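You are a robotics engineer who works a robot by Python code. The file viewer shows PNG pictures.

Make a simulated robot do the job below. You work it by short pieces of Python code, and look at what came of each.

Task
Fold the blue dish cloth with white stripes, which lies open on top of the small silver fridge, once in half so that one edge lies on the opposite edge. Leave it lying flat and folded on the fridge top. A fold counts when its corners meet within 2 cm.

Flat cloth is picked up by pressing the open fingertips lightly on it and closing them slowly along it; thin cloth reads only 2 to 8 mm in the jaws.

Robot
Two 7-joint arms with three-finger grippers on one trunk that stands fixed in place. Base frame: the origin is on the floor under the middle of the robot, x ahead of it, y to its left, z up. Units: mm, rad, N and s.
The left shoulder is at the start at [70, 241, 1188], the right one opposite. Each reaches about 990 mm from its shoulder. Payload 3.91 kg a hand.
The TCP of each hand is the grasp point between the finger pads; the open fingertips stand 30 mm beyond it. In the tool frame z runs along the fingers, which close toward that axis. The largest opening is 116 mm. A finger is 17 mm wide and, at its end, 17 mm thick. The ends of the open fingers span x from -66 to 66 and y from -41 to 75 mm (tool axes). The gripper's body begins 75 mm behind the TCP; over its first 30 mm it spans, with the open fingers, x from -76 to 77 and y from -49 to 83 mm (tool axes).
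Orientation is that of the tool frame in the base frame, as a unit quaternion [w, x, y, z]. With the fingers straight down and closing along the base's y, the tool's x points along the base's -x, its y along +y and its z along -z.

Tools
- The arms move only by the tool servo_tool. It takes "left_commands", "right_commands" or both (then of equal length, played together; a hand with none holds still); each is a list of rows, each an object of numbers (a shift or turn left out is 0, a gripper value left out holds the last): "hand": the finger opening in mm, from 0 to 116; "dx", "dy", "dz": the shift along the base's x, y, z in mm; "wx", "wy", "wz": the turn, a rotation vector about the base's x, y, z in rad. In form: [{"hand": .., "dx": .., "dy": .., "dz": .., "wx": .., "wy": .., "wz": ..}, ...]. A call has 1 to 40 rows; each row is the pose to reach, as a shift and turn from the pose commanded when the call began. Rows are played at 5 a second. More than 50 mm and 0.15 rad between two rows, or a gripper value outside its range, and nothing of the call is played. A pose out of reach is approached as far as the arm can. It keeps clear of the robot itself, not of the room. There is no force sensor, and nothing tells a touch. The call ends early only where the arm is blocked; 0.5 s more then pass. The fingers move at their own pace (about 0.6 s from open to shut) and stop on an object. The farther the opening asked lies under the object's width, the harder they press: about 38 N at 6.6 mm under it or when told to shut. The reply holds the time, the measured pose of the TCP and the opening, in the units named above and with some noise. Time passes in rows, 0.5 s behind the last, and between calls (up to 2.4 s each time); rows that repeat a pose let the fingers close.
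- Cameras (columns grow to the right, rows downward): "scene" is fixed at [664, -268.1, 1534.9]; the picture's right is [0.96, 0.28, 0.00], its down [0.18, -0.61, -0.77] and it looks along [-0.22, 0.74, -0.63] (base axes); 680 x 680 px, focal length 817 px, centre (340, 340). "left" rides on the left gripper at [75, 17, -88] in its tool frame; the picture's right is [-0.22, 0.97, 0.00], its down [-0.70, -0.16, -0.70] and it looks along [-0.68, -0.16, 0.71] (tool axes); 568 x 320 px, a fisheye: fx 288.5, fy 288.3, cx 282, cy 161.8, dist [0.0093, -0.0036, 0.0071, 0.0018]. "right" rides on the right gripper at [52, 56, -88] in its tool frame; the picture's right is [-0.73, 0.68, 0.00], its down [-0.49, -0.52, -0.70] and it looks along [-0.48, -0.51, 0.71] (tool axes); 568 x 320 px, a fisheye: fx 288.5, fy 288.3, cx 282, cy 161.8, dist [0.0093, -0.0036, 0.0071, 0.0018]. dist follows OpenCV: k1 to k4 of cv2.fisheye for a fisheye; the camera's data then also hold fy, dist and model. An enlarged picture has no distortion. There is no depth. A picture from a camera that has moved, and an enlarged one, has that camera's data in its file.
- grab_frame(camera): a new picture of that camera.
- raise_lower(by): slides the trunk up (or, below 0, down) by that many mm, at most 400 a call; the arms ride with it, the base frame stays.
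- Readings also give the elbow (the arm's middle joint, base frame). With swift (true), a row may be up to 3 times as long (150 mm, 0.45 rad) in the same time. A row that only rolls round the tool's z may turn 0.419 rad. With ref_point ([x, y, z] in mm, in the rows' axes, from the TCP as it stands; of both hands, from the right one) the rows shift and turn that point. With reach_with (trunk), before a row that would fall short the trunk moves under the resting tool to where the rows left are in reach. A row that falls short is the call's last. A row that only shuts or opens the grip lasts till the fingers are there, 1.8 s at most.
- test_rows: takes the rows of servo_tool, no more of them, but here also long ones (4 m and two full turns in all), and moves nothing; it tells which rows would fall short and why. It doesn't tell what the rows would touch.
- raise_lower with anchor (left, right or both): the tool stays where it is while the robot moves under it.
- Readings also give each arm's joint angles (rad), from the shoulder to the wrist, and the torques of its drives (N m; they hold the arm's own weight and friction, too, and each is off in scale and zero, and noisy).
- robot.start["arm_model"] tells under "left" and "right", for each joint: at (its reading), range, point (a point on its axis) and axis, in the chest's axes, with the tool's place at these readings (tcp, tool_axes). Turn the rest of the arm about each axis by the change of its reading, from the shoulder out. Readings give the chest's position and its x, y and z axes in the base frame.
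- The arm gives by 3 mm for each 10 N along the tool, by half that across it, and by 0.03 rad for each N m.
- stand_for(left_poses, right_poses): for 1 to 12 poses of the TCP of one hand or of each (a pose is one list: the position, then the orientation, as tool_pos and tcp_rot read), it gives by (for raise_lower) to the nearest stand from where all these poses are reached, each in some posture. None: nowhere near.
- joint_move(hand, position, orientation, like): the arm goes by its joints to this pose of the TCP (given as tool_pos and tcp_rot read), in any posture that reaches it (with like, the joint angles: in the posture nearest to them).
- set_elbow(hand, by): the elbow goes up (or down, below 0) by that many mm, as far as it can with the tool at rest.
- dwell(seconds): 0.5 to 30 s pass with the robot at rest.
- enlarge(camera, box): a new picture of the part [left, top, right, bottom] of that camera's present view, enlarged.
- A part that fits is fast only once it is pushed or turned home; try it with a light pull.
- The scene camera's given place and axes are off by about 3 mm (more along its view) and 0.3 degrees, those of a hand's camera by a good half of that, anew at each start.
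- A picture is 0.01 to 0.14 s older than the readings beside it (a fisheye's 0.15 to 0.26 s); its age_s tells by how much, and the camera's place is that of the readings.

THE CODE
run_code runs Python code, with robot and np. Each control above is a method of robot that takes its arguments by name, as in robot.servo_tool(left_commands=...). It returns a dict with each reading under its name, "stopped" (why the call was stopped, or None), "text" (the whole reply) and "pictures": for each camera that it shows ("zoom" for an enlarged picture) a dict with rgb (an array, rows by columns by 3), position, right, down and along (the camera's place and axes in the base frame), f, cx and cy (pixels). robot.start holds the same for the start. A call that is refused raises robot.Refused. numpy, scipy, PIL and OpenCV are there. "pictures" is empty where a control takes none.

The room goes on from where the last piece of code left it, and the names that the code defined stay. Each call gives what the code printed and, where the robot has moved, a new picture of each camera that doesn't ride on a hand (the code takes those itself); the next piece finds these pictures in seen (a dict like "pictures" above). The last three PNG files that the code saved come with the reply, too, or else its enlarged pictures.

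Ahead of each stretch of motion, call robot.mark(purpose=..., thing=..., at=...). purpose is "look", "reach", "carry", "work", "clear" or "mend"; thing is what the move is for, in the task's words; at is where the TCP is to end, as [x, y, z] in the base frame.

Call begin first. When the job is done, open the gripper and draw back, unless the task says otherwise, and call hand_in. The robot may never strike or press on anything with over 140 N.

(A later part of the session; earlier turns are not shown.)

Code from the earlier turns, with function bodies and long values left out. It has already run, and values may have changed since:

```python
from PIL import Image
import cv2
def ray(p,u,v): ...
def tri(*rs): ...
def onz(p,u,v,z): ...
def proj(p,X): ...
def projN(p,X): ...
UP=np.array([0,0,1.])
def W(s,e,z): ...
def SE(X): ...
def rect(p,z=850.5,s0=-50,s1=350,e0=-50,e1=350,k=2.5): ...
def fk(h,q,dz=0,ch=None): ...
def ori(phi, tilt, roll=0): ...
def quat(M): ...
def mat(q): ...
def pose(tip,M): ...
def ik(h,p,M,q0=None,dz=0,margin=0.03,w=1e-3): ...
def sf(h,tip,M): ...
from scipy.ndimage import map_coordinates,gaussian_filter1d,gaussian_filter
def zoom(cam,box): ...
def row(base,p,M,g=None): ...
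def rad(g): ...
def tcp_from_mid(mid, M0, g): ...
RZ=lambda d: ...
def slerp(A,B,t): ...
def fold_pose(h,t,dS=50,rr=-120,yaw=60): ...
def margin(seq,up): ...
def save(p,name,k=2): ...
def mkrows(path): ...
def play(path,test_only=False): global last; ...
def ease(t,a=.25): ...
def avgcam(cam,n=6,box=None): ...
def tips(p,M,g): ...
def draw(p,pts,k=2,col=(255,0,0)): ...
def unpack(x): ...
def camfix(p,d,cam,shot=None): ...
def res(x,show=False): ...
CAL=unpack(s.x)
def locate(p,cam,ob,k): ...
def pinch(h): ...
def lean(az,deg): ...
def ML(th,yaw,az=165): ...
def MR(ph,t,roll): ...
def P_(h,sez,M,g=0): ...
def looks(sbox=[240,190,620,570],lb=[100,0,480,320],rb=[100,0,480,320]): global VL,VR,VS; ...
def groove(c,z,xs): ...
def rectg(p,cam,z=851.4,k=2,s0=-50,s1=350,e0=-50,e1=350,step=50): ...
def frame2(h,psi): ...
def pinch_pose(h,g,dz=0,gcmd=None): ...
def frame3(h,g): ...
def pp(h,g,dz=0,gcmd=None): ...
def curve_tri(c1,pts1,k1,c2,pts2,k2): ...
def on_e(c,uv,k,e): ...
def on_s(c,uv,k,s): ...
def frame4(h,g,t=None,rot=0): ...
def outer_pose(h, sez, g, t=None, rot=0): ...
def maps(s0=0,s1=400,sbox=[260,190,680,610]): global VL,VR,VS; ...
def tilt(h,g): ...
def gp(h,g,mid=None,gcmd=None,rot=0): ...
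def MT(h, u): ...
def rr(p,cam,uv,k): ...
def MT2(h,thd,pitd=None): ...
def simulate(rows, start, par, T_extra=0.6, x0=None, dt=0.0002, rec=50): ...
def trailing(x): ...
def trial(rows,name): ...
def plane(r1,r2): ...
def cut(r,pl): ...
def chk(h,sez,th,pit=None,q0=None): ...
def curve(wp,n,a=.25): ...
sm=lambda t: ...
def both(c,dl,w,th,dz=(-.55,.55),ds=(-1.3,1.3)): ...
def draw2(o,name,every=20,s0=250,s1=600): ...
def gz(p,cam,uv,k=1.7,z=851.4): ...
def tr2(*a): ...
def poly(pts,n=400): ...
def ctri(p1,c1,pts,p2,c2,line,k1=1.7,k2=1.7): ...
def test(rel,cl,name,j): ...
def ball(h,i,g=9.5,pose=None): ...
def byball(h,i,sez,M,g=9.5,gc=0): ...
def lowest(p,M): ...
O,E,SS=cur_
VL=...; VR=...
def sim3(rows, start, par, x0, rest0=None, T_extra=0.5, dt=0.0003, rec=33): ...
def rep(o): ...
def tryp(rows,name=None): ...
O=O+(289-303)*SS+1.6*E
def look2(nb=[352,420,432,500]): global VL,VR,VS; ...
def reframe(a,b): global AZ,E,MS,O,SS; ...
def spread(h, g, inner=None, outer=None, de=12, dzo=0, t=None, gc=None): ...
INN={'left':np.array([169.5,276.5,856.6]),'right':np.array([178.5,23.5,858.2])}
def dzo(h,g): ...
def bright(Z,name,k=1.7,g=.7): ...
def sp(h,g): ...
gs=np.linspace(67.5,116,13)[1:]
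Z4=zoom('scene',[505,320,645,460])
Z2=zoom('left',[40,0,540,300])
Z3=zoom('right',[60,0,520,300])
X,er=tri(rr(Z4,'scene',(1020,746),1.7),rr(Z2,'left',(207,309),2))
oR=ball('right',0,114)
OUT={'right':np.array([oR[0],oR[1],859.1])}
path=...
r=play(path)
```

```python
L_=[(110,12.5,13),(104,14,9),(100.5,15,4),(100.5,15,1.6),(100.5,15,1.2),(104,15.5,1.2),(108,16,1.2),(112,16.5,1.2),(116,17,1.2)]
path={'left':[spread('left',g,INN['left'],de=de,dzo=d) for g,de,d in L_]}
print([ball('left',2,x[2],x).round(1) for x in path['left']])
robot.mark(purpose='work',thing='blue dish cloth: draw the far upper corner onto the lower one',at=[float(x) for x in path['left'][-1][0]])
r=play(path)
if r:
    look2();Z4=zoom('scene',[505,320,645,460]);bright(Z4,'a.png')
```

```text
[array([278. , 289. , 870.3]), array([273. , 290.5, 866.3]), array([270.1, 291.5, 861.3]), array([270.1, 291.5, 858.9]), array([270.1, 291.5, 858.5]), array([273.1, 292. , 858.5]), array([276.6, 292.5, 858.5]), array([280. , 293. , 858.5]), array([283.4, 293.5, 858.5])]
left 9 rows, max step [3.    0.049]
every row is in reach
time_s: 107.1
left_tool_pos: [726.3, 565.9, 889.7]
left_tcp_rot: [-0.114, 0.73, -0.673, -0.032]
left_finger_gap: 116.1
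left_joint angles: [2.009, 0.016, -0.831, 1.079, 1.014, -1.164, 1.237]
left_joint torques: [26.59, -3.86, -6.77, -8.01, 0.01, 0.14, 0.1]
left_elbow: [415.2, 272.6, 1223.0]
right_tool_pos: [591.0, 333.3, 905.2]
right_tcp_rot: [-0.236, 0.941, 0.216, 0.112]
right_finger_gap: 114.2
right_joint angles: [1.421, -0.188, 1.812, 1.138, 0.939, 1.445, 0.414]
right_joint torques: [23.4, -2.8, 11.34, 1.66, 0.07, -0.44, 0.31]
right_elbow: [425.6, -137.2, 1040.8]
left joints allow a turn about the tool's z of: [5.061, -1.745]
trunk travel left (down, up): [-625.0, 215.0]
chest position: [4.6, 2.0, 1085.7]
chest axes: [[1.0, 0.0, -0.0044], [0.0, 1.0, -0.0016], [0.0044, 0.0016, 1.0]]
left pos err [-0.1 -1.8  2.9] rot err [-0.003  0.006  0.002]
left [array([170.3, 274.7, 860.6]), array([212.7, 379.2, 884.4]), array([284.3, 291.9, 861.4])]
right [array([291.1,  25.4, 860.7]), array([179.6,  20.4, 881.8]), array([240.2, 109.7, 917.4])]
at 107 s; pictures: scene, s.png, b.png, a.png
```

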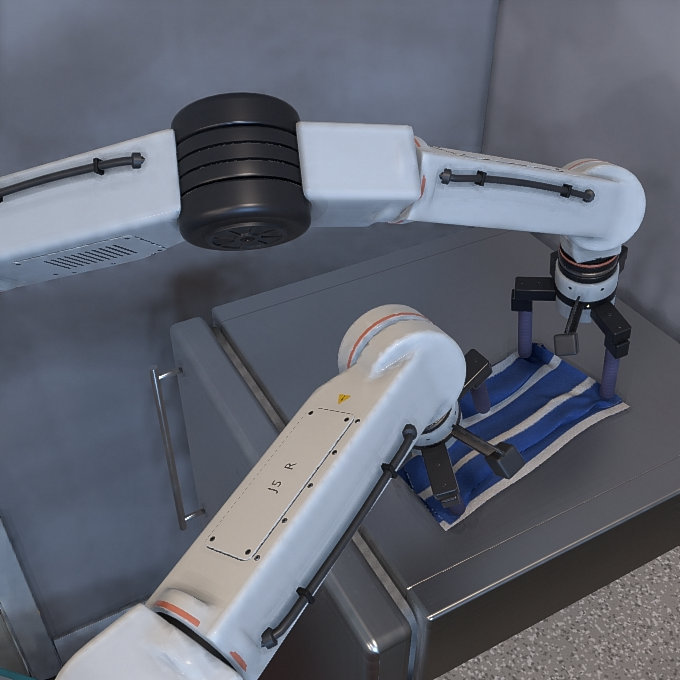

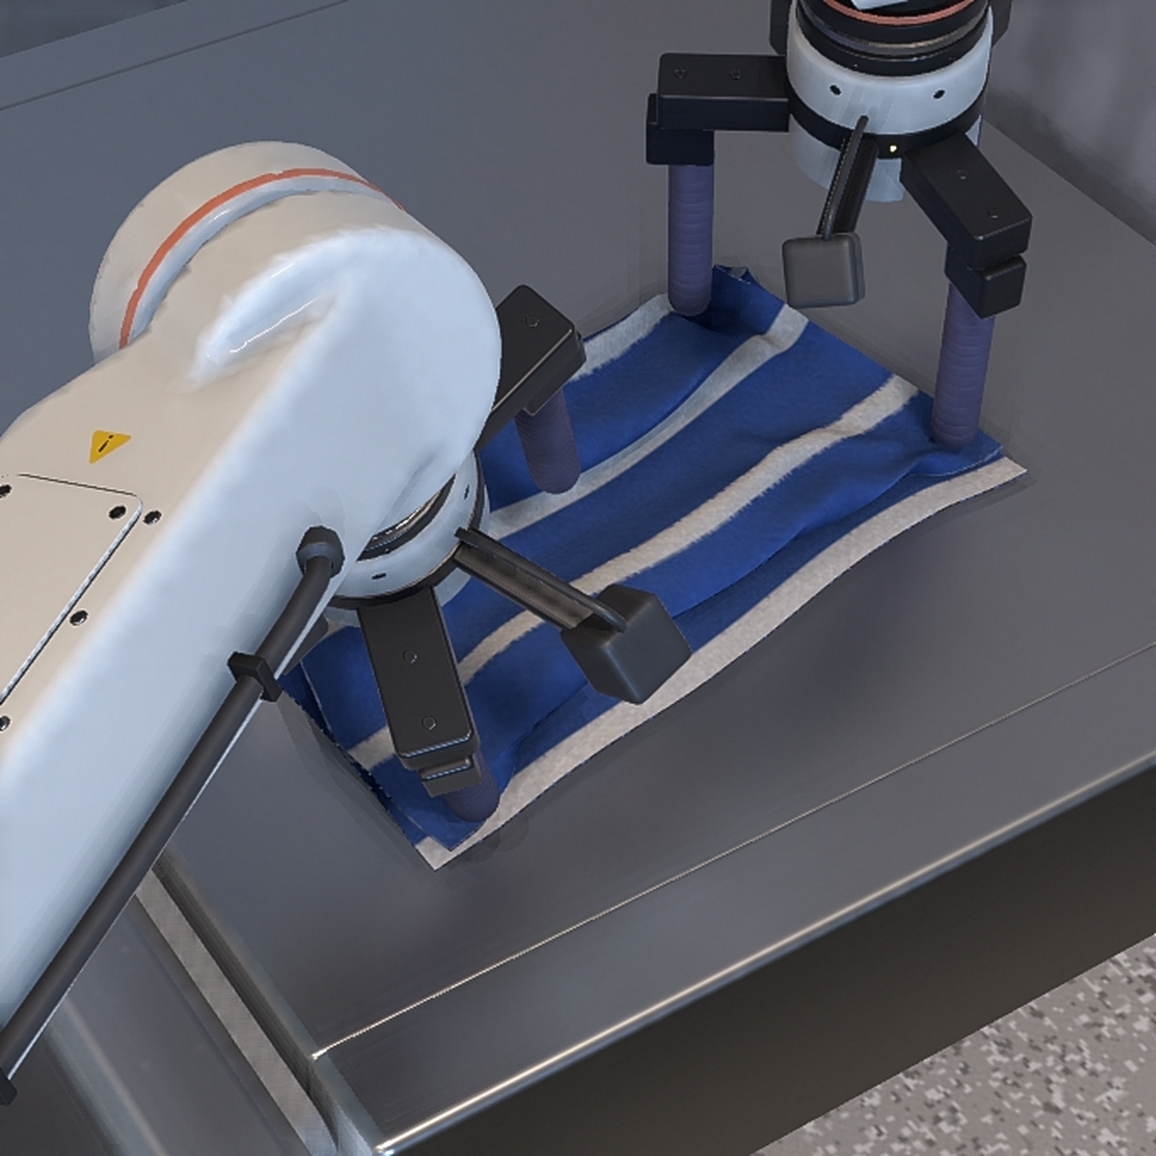

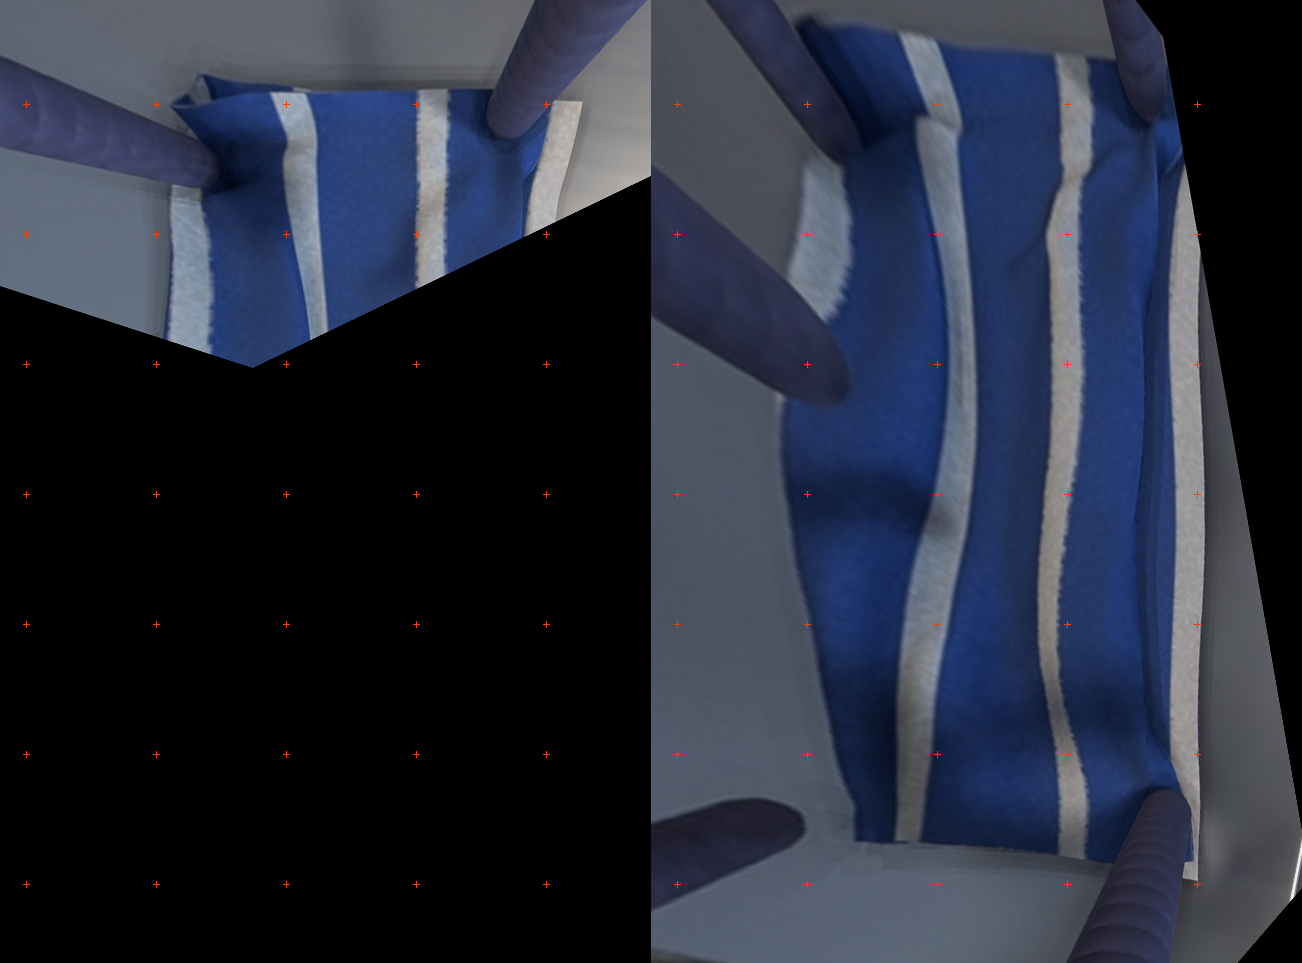

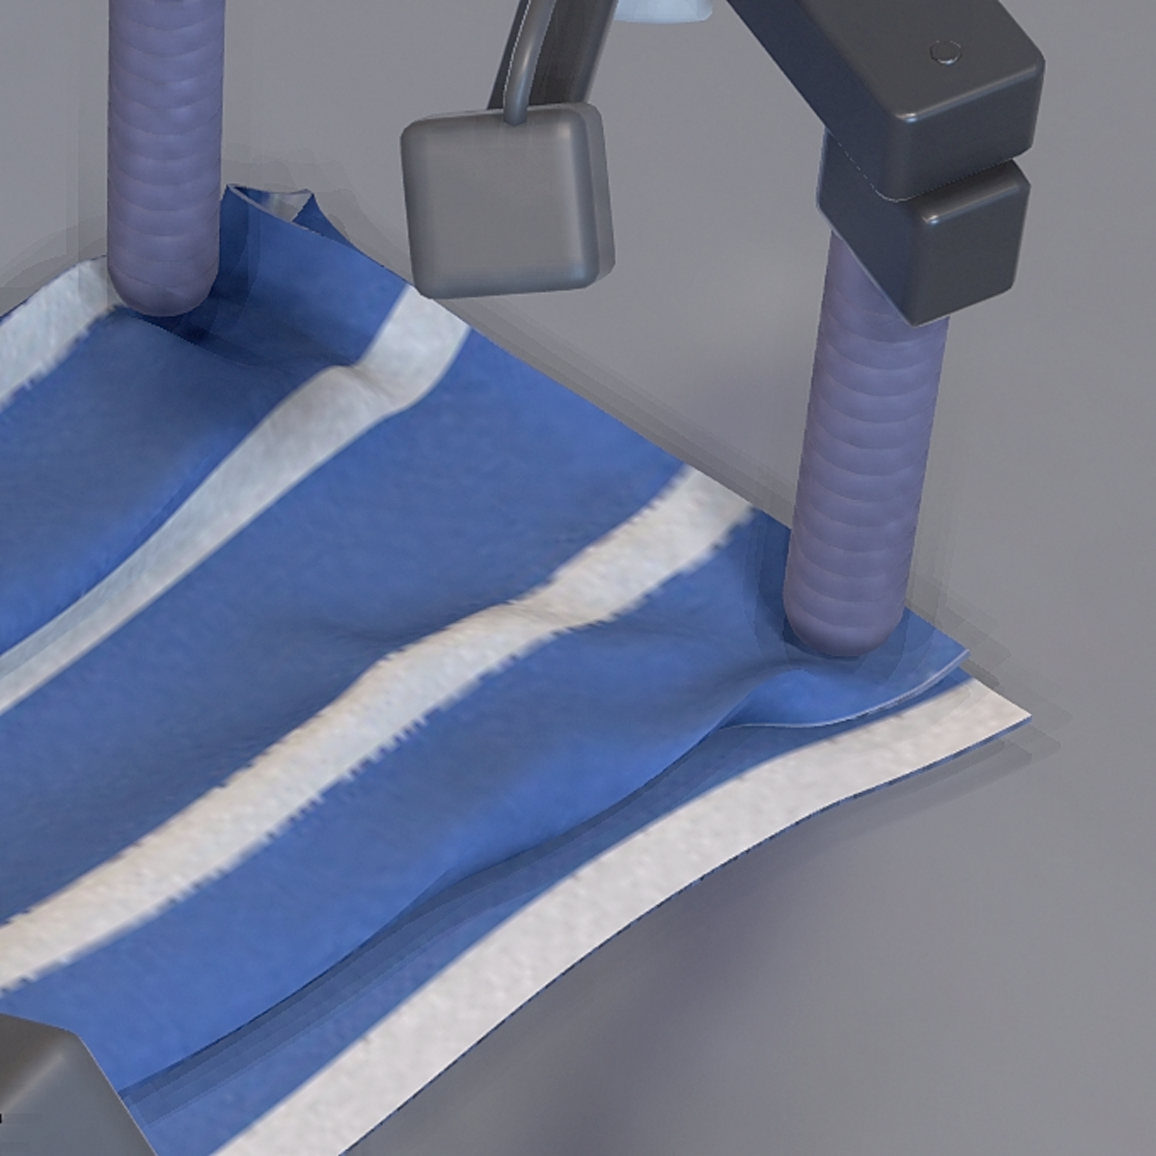

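```python
def edges(p,cam,e,s0,s1):
    # white/blue transitions along the line e on the plane z=851.4
    c=camfix(p,CAL,cam);s=np.arange(s0,s1,.2);X=O+s[:,None]*SS+e*E+851.4*UP;u,v=projN(c,X)
    im=p['rgb'].astype(float);col=np.stack([map_coordinates(im[...,k],[v,u],order=1,cval=np.nan) for k in range(3)],1)
    w=gaussian_filter1d(col[:,0]/(col[:,2]+1),2);b=w>.6
    return [(s[i]+.1,bool(b[i+1])) for i in range(len(s)-1) if b[i]!=b[i+1] and np.isfinite(w[i]+w[i+1])]
def stripe3d(rng,up,es,P1=None,P2=None,r2=None):
    (p1,c1),(p2,c2)=P1,P2;o1=camfix(p1,CAL,c1)['position'];o2=camfix(p2,CAL,c2)['position']
    L2=[(s,e) for e in np.arange(-10,330,1.) for s,k in edges(p2,c2,e,*(r2 or rng)) if k==up]
    R2=[(o2,(W(s,e,851.4)-o2)/np.linalg.norm(W(s,e,851.4)-o2)) for s,e in L2];out=[]
    for e in es:
        for s,k in edges(p1,c1,e,*rng):
            if k!=up:continue
            d=W(s,e,851.4)-o1;r1=(o1,d/np.linalg.norm(d));c=[t for t in (tri(r1,r) for r in R2) if 849<t[0][2]<895]
            if c:
                b=min(c,key=lambda x:x[1][0])
                if b[1][0]<.4: out.append(SE(b[0]).round(0).tolist())
    return out
ZS=zoom('scene',[380,320,650,560])
es=range(20,310,25)
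print('263',stripe3d((240,272),False,es,(VR,'right'),(ZS,'scene'),(232,270)))
print('252',stripe3d((228,262),True,es,(VR,'right'),(ZS,'scene'),(222,260)))
print('213',stripe3d((188,222),False,es,(VR,'right'),(ZS,'scene'),(180,220)))
print('202',stripe3d((178,210),True,es,(VR,'right'),(ZS,'scene'),(172,208)))
print(SE(camfix(VR,CAL,'right')['position']).round(),SE(camfix(VL,CAL,'left')['position']).round(),SE(camfix(ZS,CAL,'scene')['position']).round())
Z3=zoom('right',[130,0,400,200]);bright(Z3,'zr.png',2);Z5=zoom('right',[230,110,370,230]);bright(Z5,'zr2.png',1.7);Z2=zoom('left',[290,70,430,190]);bright(Z2,'zl.png',1.7)
```

```text
263 [[261.0, 20.0, 858.0], [274.0, 39.0, 881.0], [257.0, 65.0, 864.0], [256.0, 88.0, 864.0], [266.0, 122.0, 874.0], [266.0, 149.0, 870.0], [268.0, 170.0, 870.0], [274.0, 171.0, 882.0], [272.0, 196.0, 879.0], [261.0, 254.0, 860.0], [263.0, 284.0, 857.0]]
252 [[249.0, 20.0, 855.0], [245.0, 69.0, 855.0], [247.0, 88.0, 863.0], [252.0, 129.0, 867.0], [254.0, 152.0, 866.0], [255.0, 173.0, 868.0], [254.0, 196.0, 867.0], [256.0, 211.0, 871.0], [251.0, 258.0, 858.0], [251.0, 284.0, 857.0]]
213 [[221.0, 20.0, 876.0], [216.0, 64.0, 867.0], [238.0, 75.0, 886.0], [215.0, 143.0, 854.0], [217.0, 168.0, 853.0], [217.0, 192.0, 853.0], [215.0, 218.0, 853.0], [213.0, 243.0, 853.0], [213.0, 262.0, 856.0], [209.0, 295.0, 851.0]]
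202 [[212.0, 61.0, 875.0], [207.0, 136.0, 861.0], [211.0, 210.0, 858.0], [209.0, 232.0, 859.0], [204.0, 254.0, 860.0], [203.0, 274.0, 861.0]]
[334.  20. 978.] [257. 223. 959.] [ 635. -416. 1536.]
at 107 s; pictures: zr.png, zr2.png, zl.png
```

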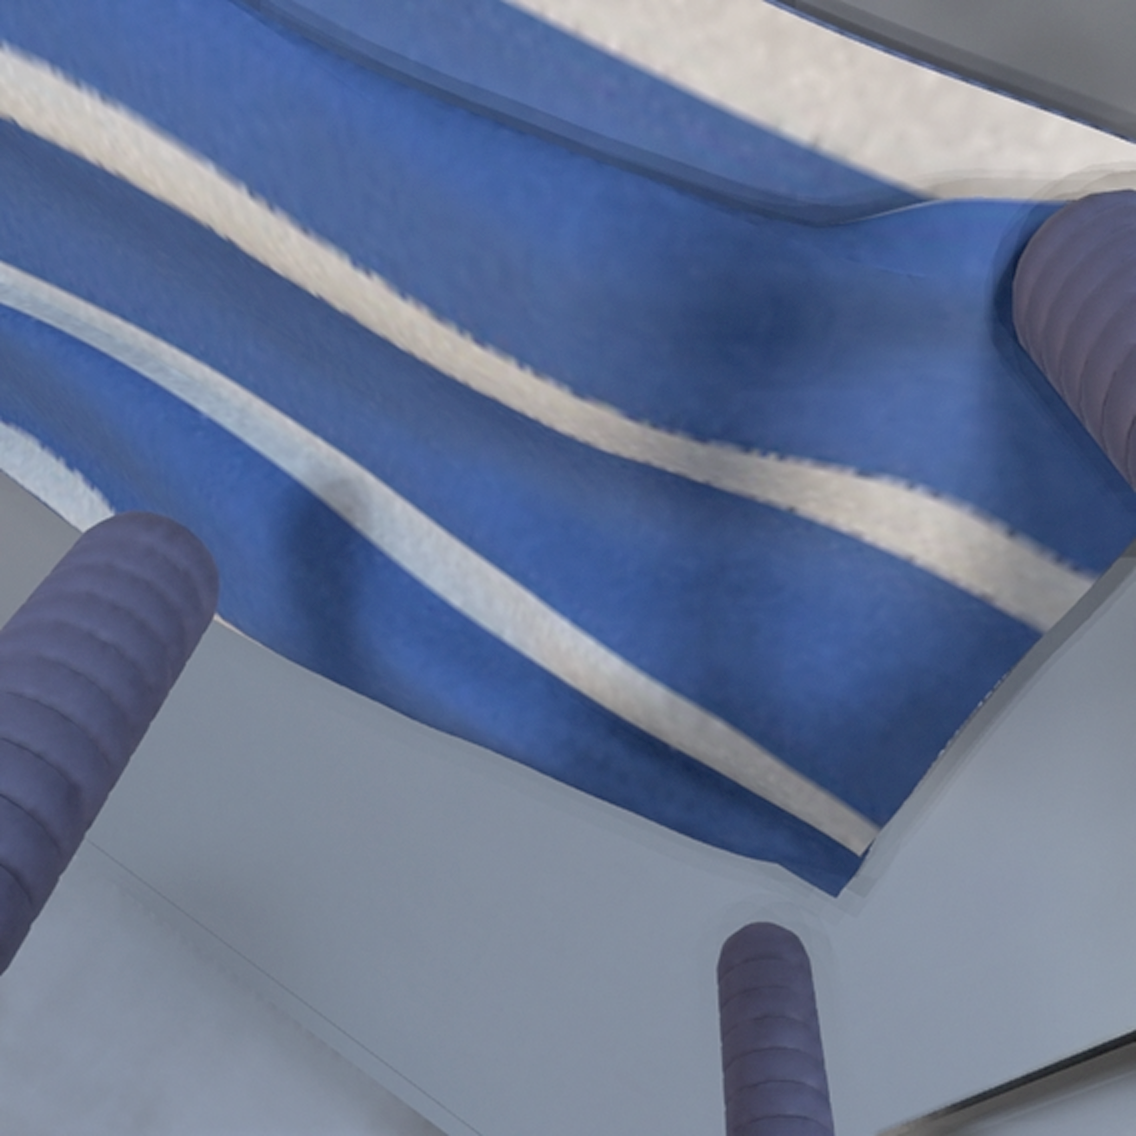

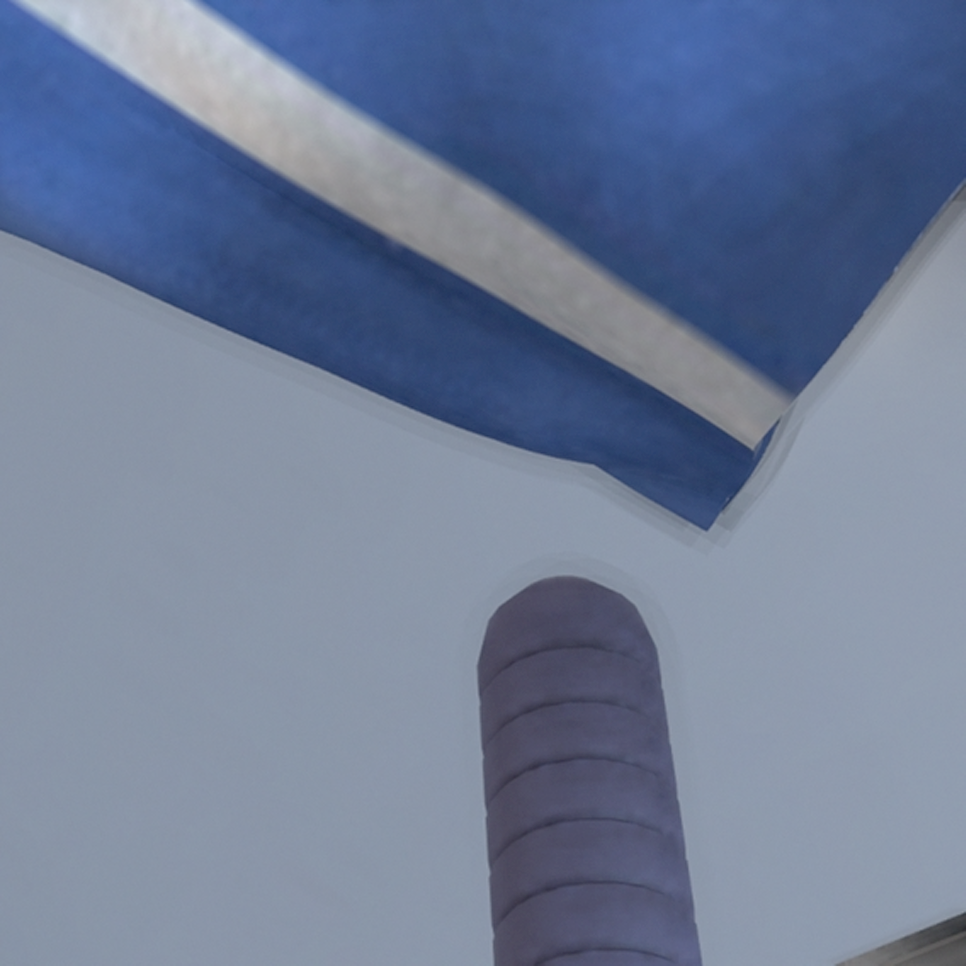

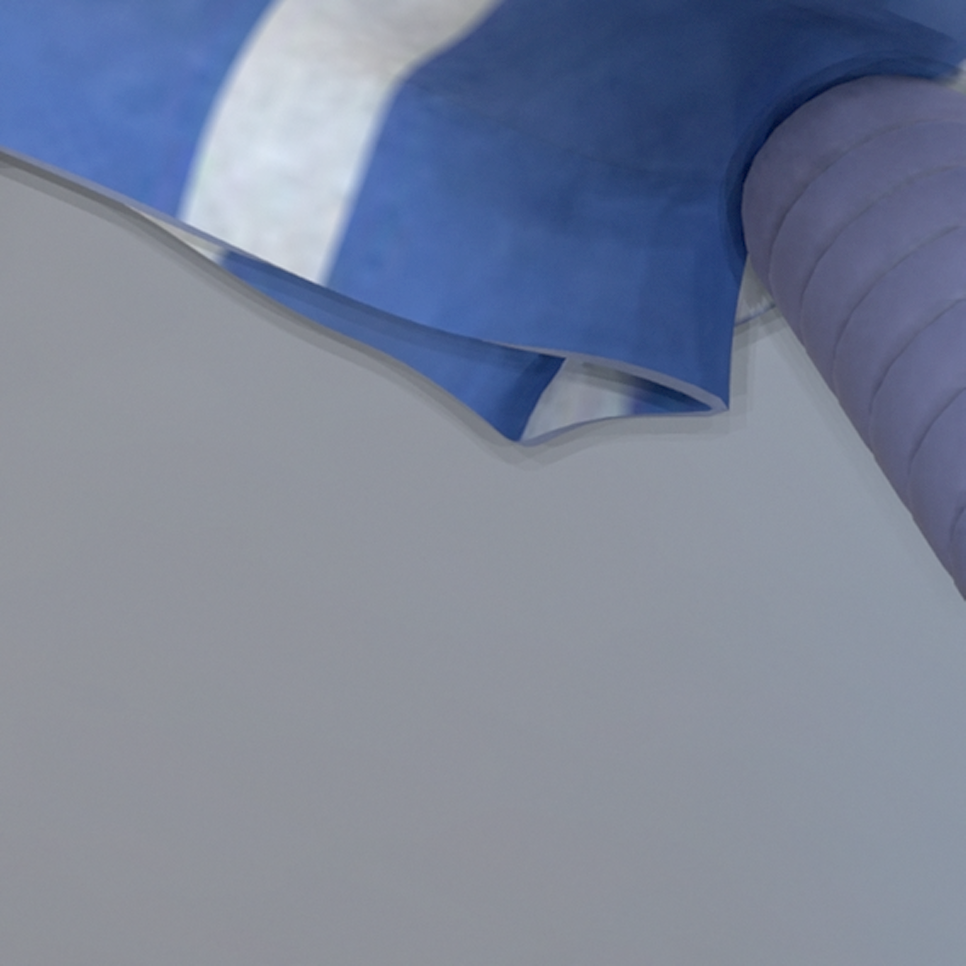

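```python
I0=INN['left'].copy();I1=np.array([183.,278,857.9])
Ls=[(I0+[0,0,5],17,1.2),(I0+[3,.3,10],17,.8),(I1+[-4,-.3,10],17,0),(I1+[0,0,5],17,0),(I1+[0,0,.5],17,-.3),(I1,17,-.3)]+[(I1,de,-.3) for de in (18,19.5,21,22.5,23.2,23.2)]
o0=OUT['right'].copy();o1=o0+[0,0,-.5]
Rs=[o0,o0,o0,o0,o0+[0,0,-.25],o1]+[o1+[0,-d,0] for d in (1,2.5,4,5.5,6.2,6.2)]
path={'left':[spread('left',116,i,de=de,dzo=d) for i,de,d in Ls],'right':[spread('right',114,None,o_,de=5.5,dzo=-22) for o_ in Rs]}
print([ball('left',2,116,x).round(1) for x in path['left']][5::6])
robot.mark(purpose='work',thing='blue dish cloth: pull the upper edge straight on the lower edge',at=[float(x) for x in path['left'][-1][0]])
r=play(path);INN['left']=I1;OUT['right']=Rs[-1]
if r:
    look2();Z4=zoom('scene',[505,320,645,460]);bright(Z4,'a.png')
```

```text
[array([296.9, 295. , 857.6]), array([295.8, 301.2, 857.6])]
left 12 rows, max step [6.768 0.013]
right 12 rows, max step [1.5 0. ]
every row is in reach
time_s: 109.6
left_tool_pos: [737.8, 563.2, 889.7]
left_tcp_rot: [-0.112, 0.745, -0.656, -0.038]
left_finger_gap: 116.1
left_joint angles: [1.977, 0.03, -0.831, 1.0, 1.002, -1.213, 1.347]
left_joint torques: [25.85, -3.83, -6.64, -7.36, -0.18, 0.24, 0.11]
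left_elbow: [416.6, 275.8, 1213.7]
right_tool_pos: [588.1, 328.6, 905.0]
right_tcp_rot: [-0.238, 0.94, 0.219, 0.112]
right_finger_gap: 114.2
right_joint angles: [1.415, -0.169, 1.812, 1.171, 0.937, 1.443, 0.424]
right_joint torques: [22.57, -1.81, 11.82, 1.61, 0.25, -0.13, 0.34]
right_elbow: [427.7, -145.8, 1040.0]
left joints allow a turn about the tool's z of: [5.061, -1.571]
right joints allow a turn about the tool's z of: [2.793, -3.491]
trunk travel left (down, up): [-625.0, 215.0]
chest position: [4.5, 2.0, 1085.7]
chest axes: [[1.0, 0.0001, -0.0043], [-0.0001, 1.0, -0.0016], [0.0043, 0.0016, 1.0]]
left pos err [-0.9 -1.4  3. ] rot err [-0.008  0.001 -0.006]
right pos err [-2.2 -1.7  1.5] rot err [-0.001 -0.007  0.002]
left [array([182.9, 276.4, 861. ]), array([220.5, 382.8, 884.4]), array([296. , 298.9, 861. ])]
right [array([291.3,  20.4, 860.4]), array([179.9,  14.5, 881.7]), array([240. , 104.1, 917.4])]
at 110 s; pictures: scene, s.png, b.png, a.png
```

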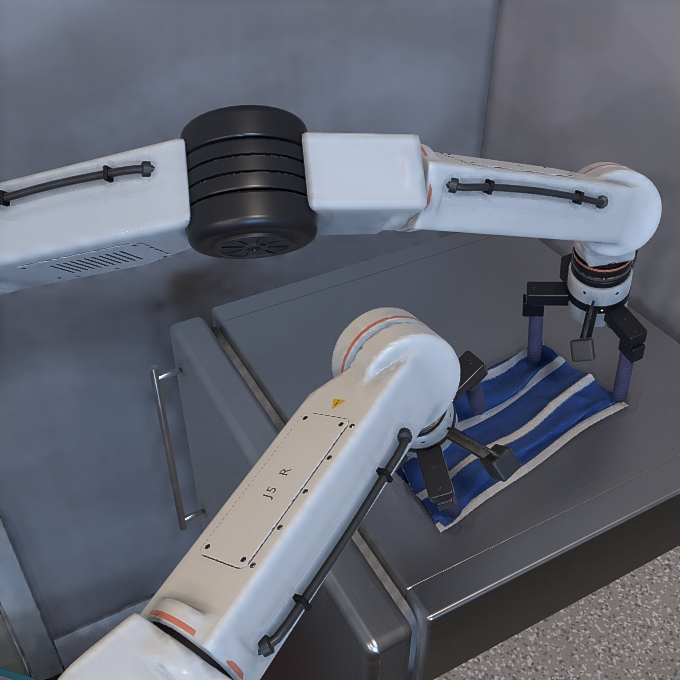

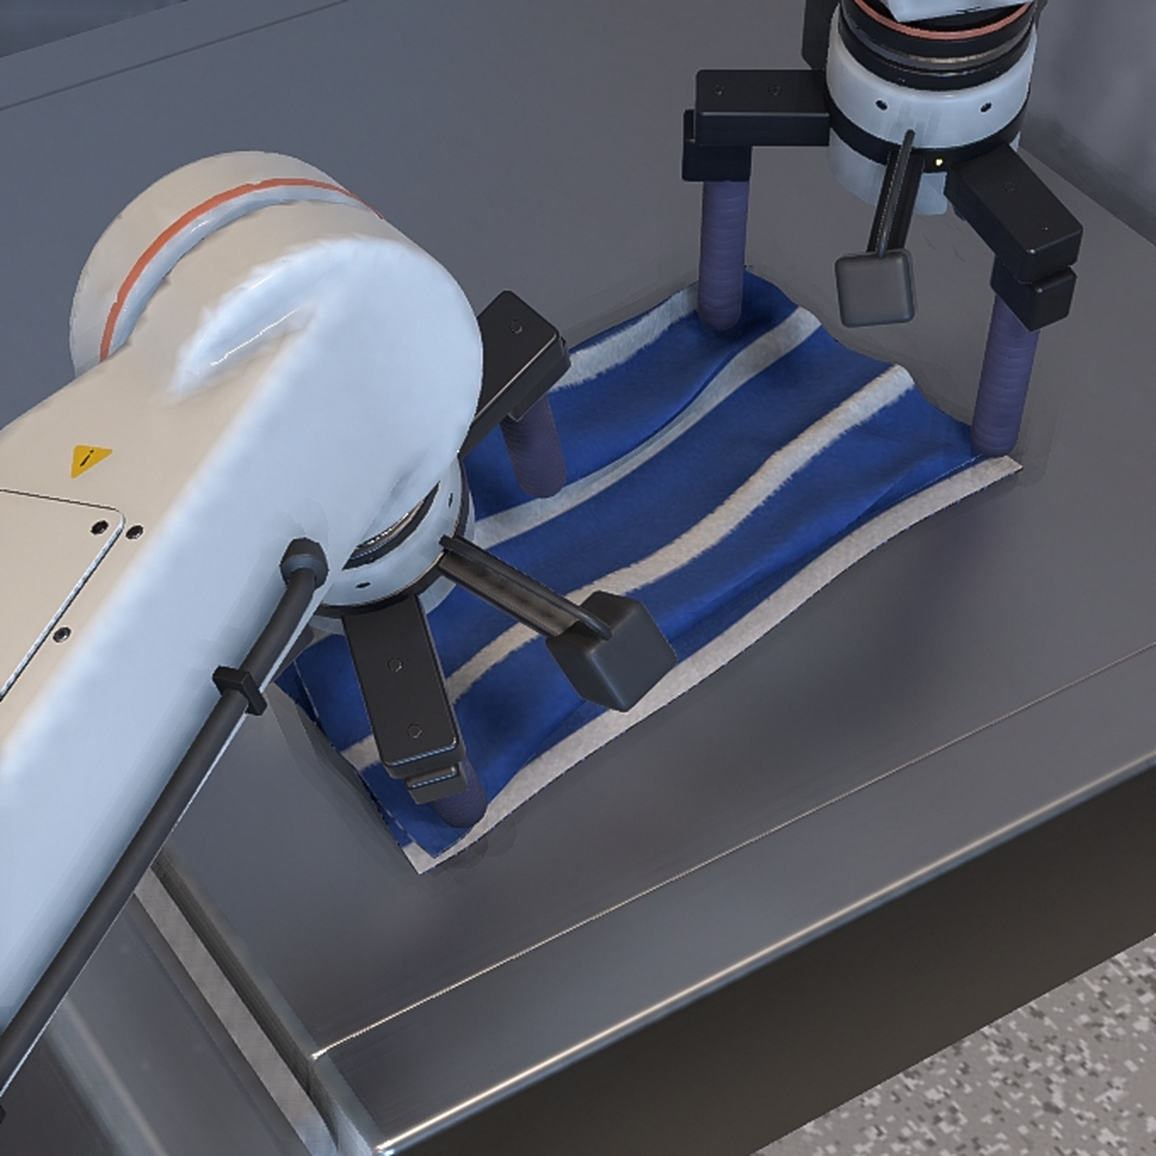

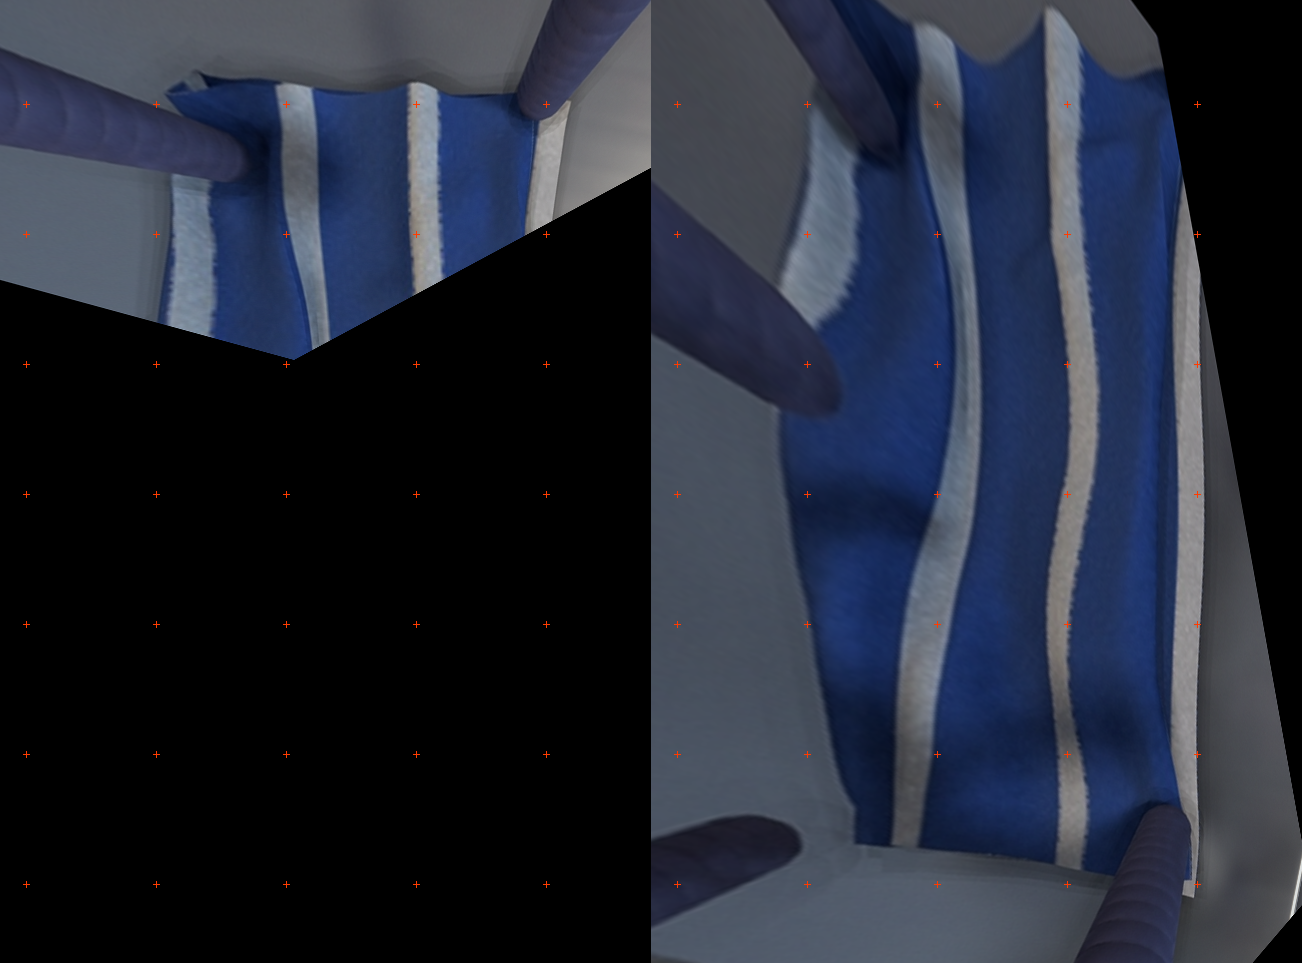

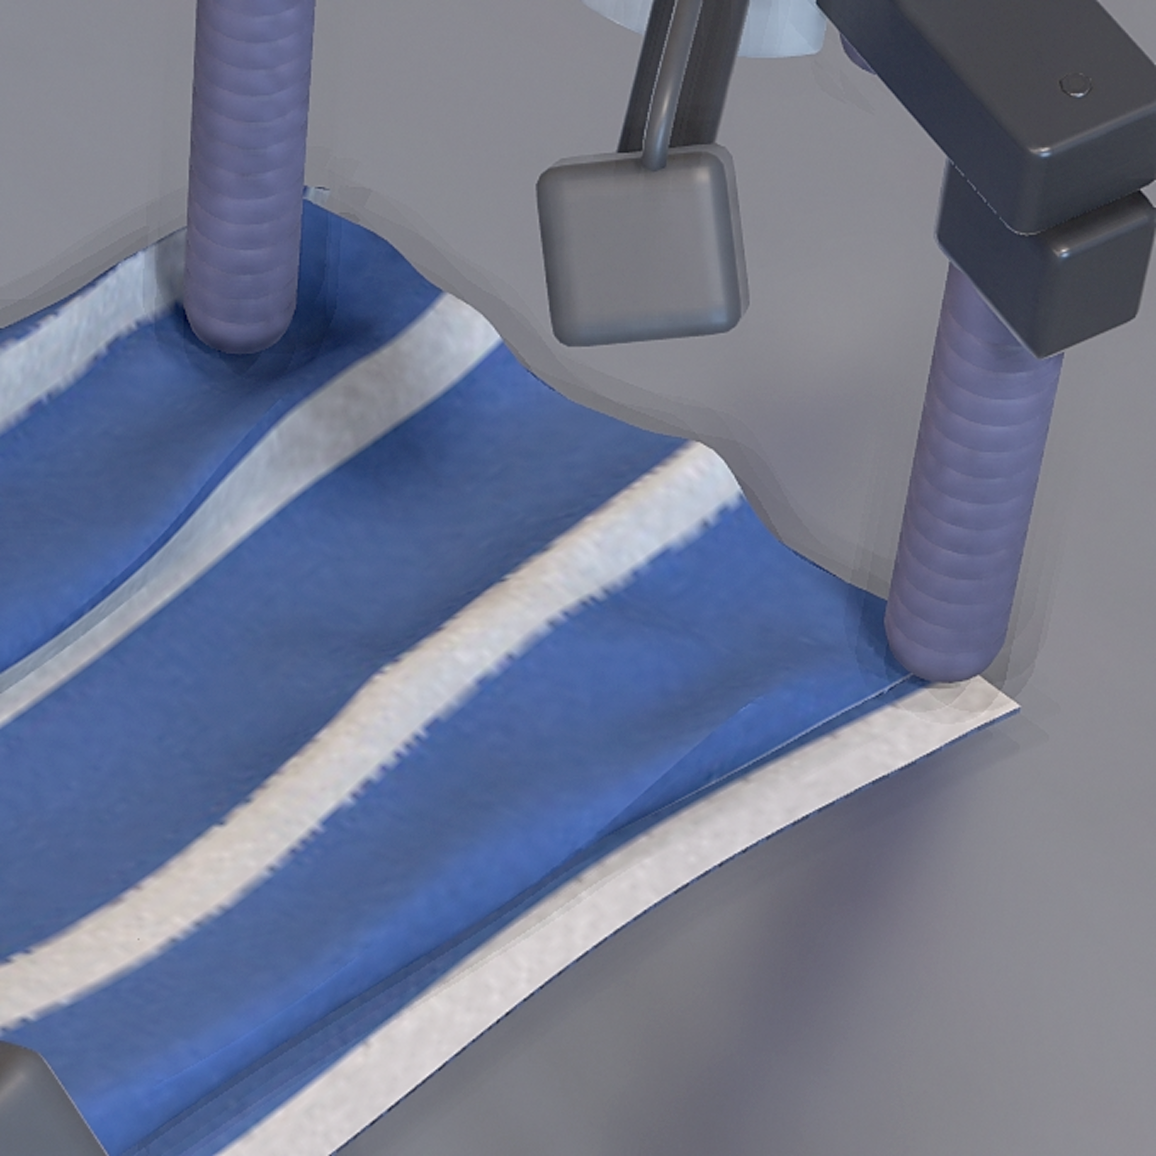

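```python
Z5=zoom('right',[230,110,370,230]);cz=camfix(Z5,CAL,'right')
im=cv2.resize(Z5['rgb'],None,fx=1.7,fy=1.7,interpolation=cv2.INTER_CUBIC);im=np.clip((im/255.)**.7*255*1.1,0,255).astype(np.uint8)
for s in range(150,200,10):
    for e in (0,10,20,30,50,70):
        uv=proj(cz,W(s,e,853))*1.7;cv2.circle(im,tuple(int(x) for x in uv),2,(255,0,0),-1)
        if e==0:cv2.putText(im,str(s),(int(uv[0])+8,int(uv[1])+5),0,.45,(255,255,0),1)
Image.fromarray(im).save('zr.png')
```

```text
at 110 s; pictures: zr.png
```

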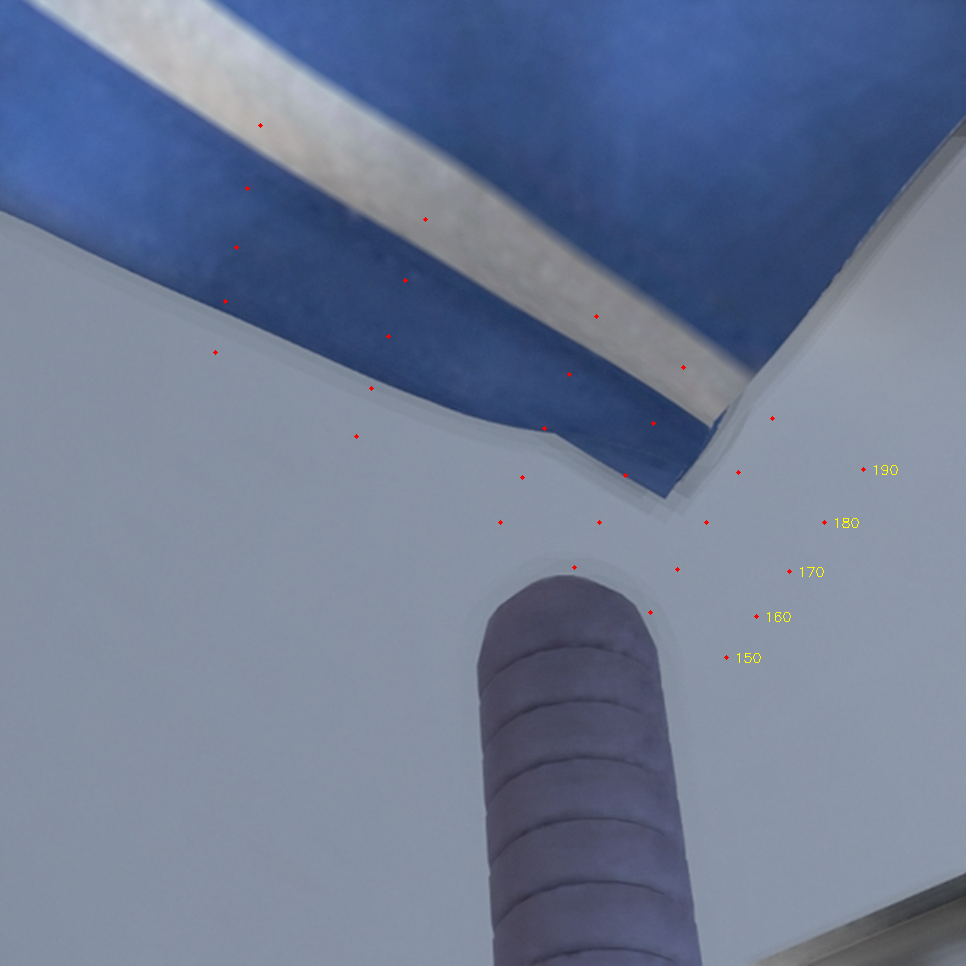

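```python
oA=np.array([263,26.5,858.3])
Rs=[((291.7,22.9,862.5),-20,114,5.5),((287,23.5,867.5),-16,108,5),((278,24.7,869),-11,98,4),((269,26,868),-6.5,88,2.8),((263.5,26.5,864.5),-3,81,1.8),((263,26.5,860),-1,81,1.8),(oA,-.7,81,1.8)]+[(oA,-.7,g,1.8) for g in (84.6,88.2,91.8,95.4,99)]
path={'right':[spread('right',g,None,o_,de=de,dzo=d) for o_,d,g,de in Rs]}
print([ball('right',1,x[2],x).round(1) for x in path['right']])
robot.mark(purpose='work',thing='blue dish cloth: smooth the pleat back into the fold',at=[float(x) for x in path['right'][-1][0]])
r=play(path)
def foldzoom(box=[220,100,380,240]):
    Z5=zoom('right',box);cz=camfix(Z5,CAL,'right')
    im=cv2.resize(Z5['rgb'],None,fx=1.7,fy=1.7,interpolation=cv2.INTER_CUBIC);im=np.clip((im/255.)**.7*255*1.1,0,255).astype(np.uint8)
    for s in range(140,210,10):
        for e in (0,10,20,30,50,70):
            uv=proj(cz,W(s,e,853))*1.7;cv2.circle(im,tuple(int(x) for x in uv),2,(255,0,0),-1)
            if e==0:cv2.putText(im,str(s),(int(uv[0])+8,int(uv[1])+5),0,.45,(255,255,0),1)
    Image.fromarray(im).save('s.png')
if r: look2([355,430,455,530]);foldzoom()
```

```text
[array([180.2,  17.4, 882.5]), array([180.1,  18.5, 883.5]), array([179.1,  20.7, 880. ]), array([178.3,  23.2, 874.5]), array([178.7,  24.7, 867.5]), array([178.2,  24.7, 861. ]), array([178.2,  24.7, 859. ]), array([175. ,  24.7, 859. ]), array([171.9,  24.7, 859. ]), array([168.8,  24.7, 859. ]), array([165.7,  24.7, 859. ]), array([162.6,  24.7, 859. ])]
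right 12 rows, max step [7.43 0.04]
every row is in reach
time_s: 112.3
left_tool_pos: [738.1, 563.4, 889.6]
left_tcp_rot: [-0.114, 0.746, -0.655, -0.038]
left_finger_gap: 116.1
left_joint angles: [1.976, 0.028, -0.831, 0.998, 1.002, -1.213, 1.349]
left_joint torques: [26.69, -3.34, -6.13, -6.67, -0.2, 0.0, 0.01]
left_elbow: [416.6, 275.8, 1213.7]
right_tool_pos: [564.6, 345.7, 893.1]
right_tcp_rot: [-0.166, 0.944, 0.226, 0.177]
right_finger_gap: 98.7
right_joint angles: [1.477, -0.23, 1.695, 1.227, 0.787, 1.464, 0.578]
right_joint torques: [21.78, -1.53, 12.58, 0.77, -0.05, -0.58, 0.3]
right_elbow: [422.7, -125.3, 1057.8]
right joints allow a turn about the tool's z of: [2.793, -3.665]
trunk travel left (down, up): [-625.0, 215.0]
chest position: [4.3, 2.2, 1085.7]
chest axes: [[1.0, -0.0001, -0.0041], [0.0, 1.0, -0.0018], [0.0041, 0.0018, 1.0]]
right pos err [-2.7 -2.8  1.9] rot err [-0.004 -0.009 -0.003]
left [array([183.2, 276.7, 860.7]), array([220.4, 383.1, 884.6]), array([296.2, 299.5, 860.8])]
right [array([262.5,  22.6, 860.6]), array([162.3,  21.1, 860.4]), array([211.1,  98.4, 901.4])]
at 112 s; pictures: scene, b.png, a.png, s.png
```

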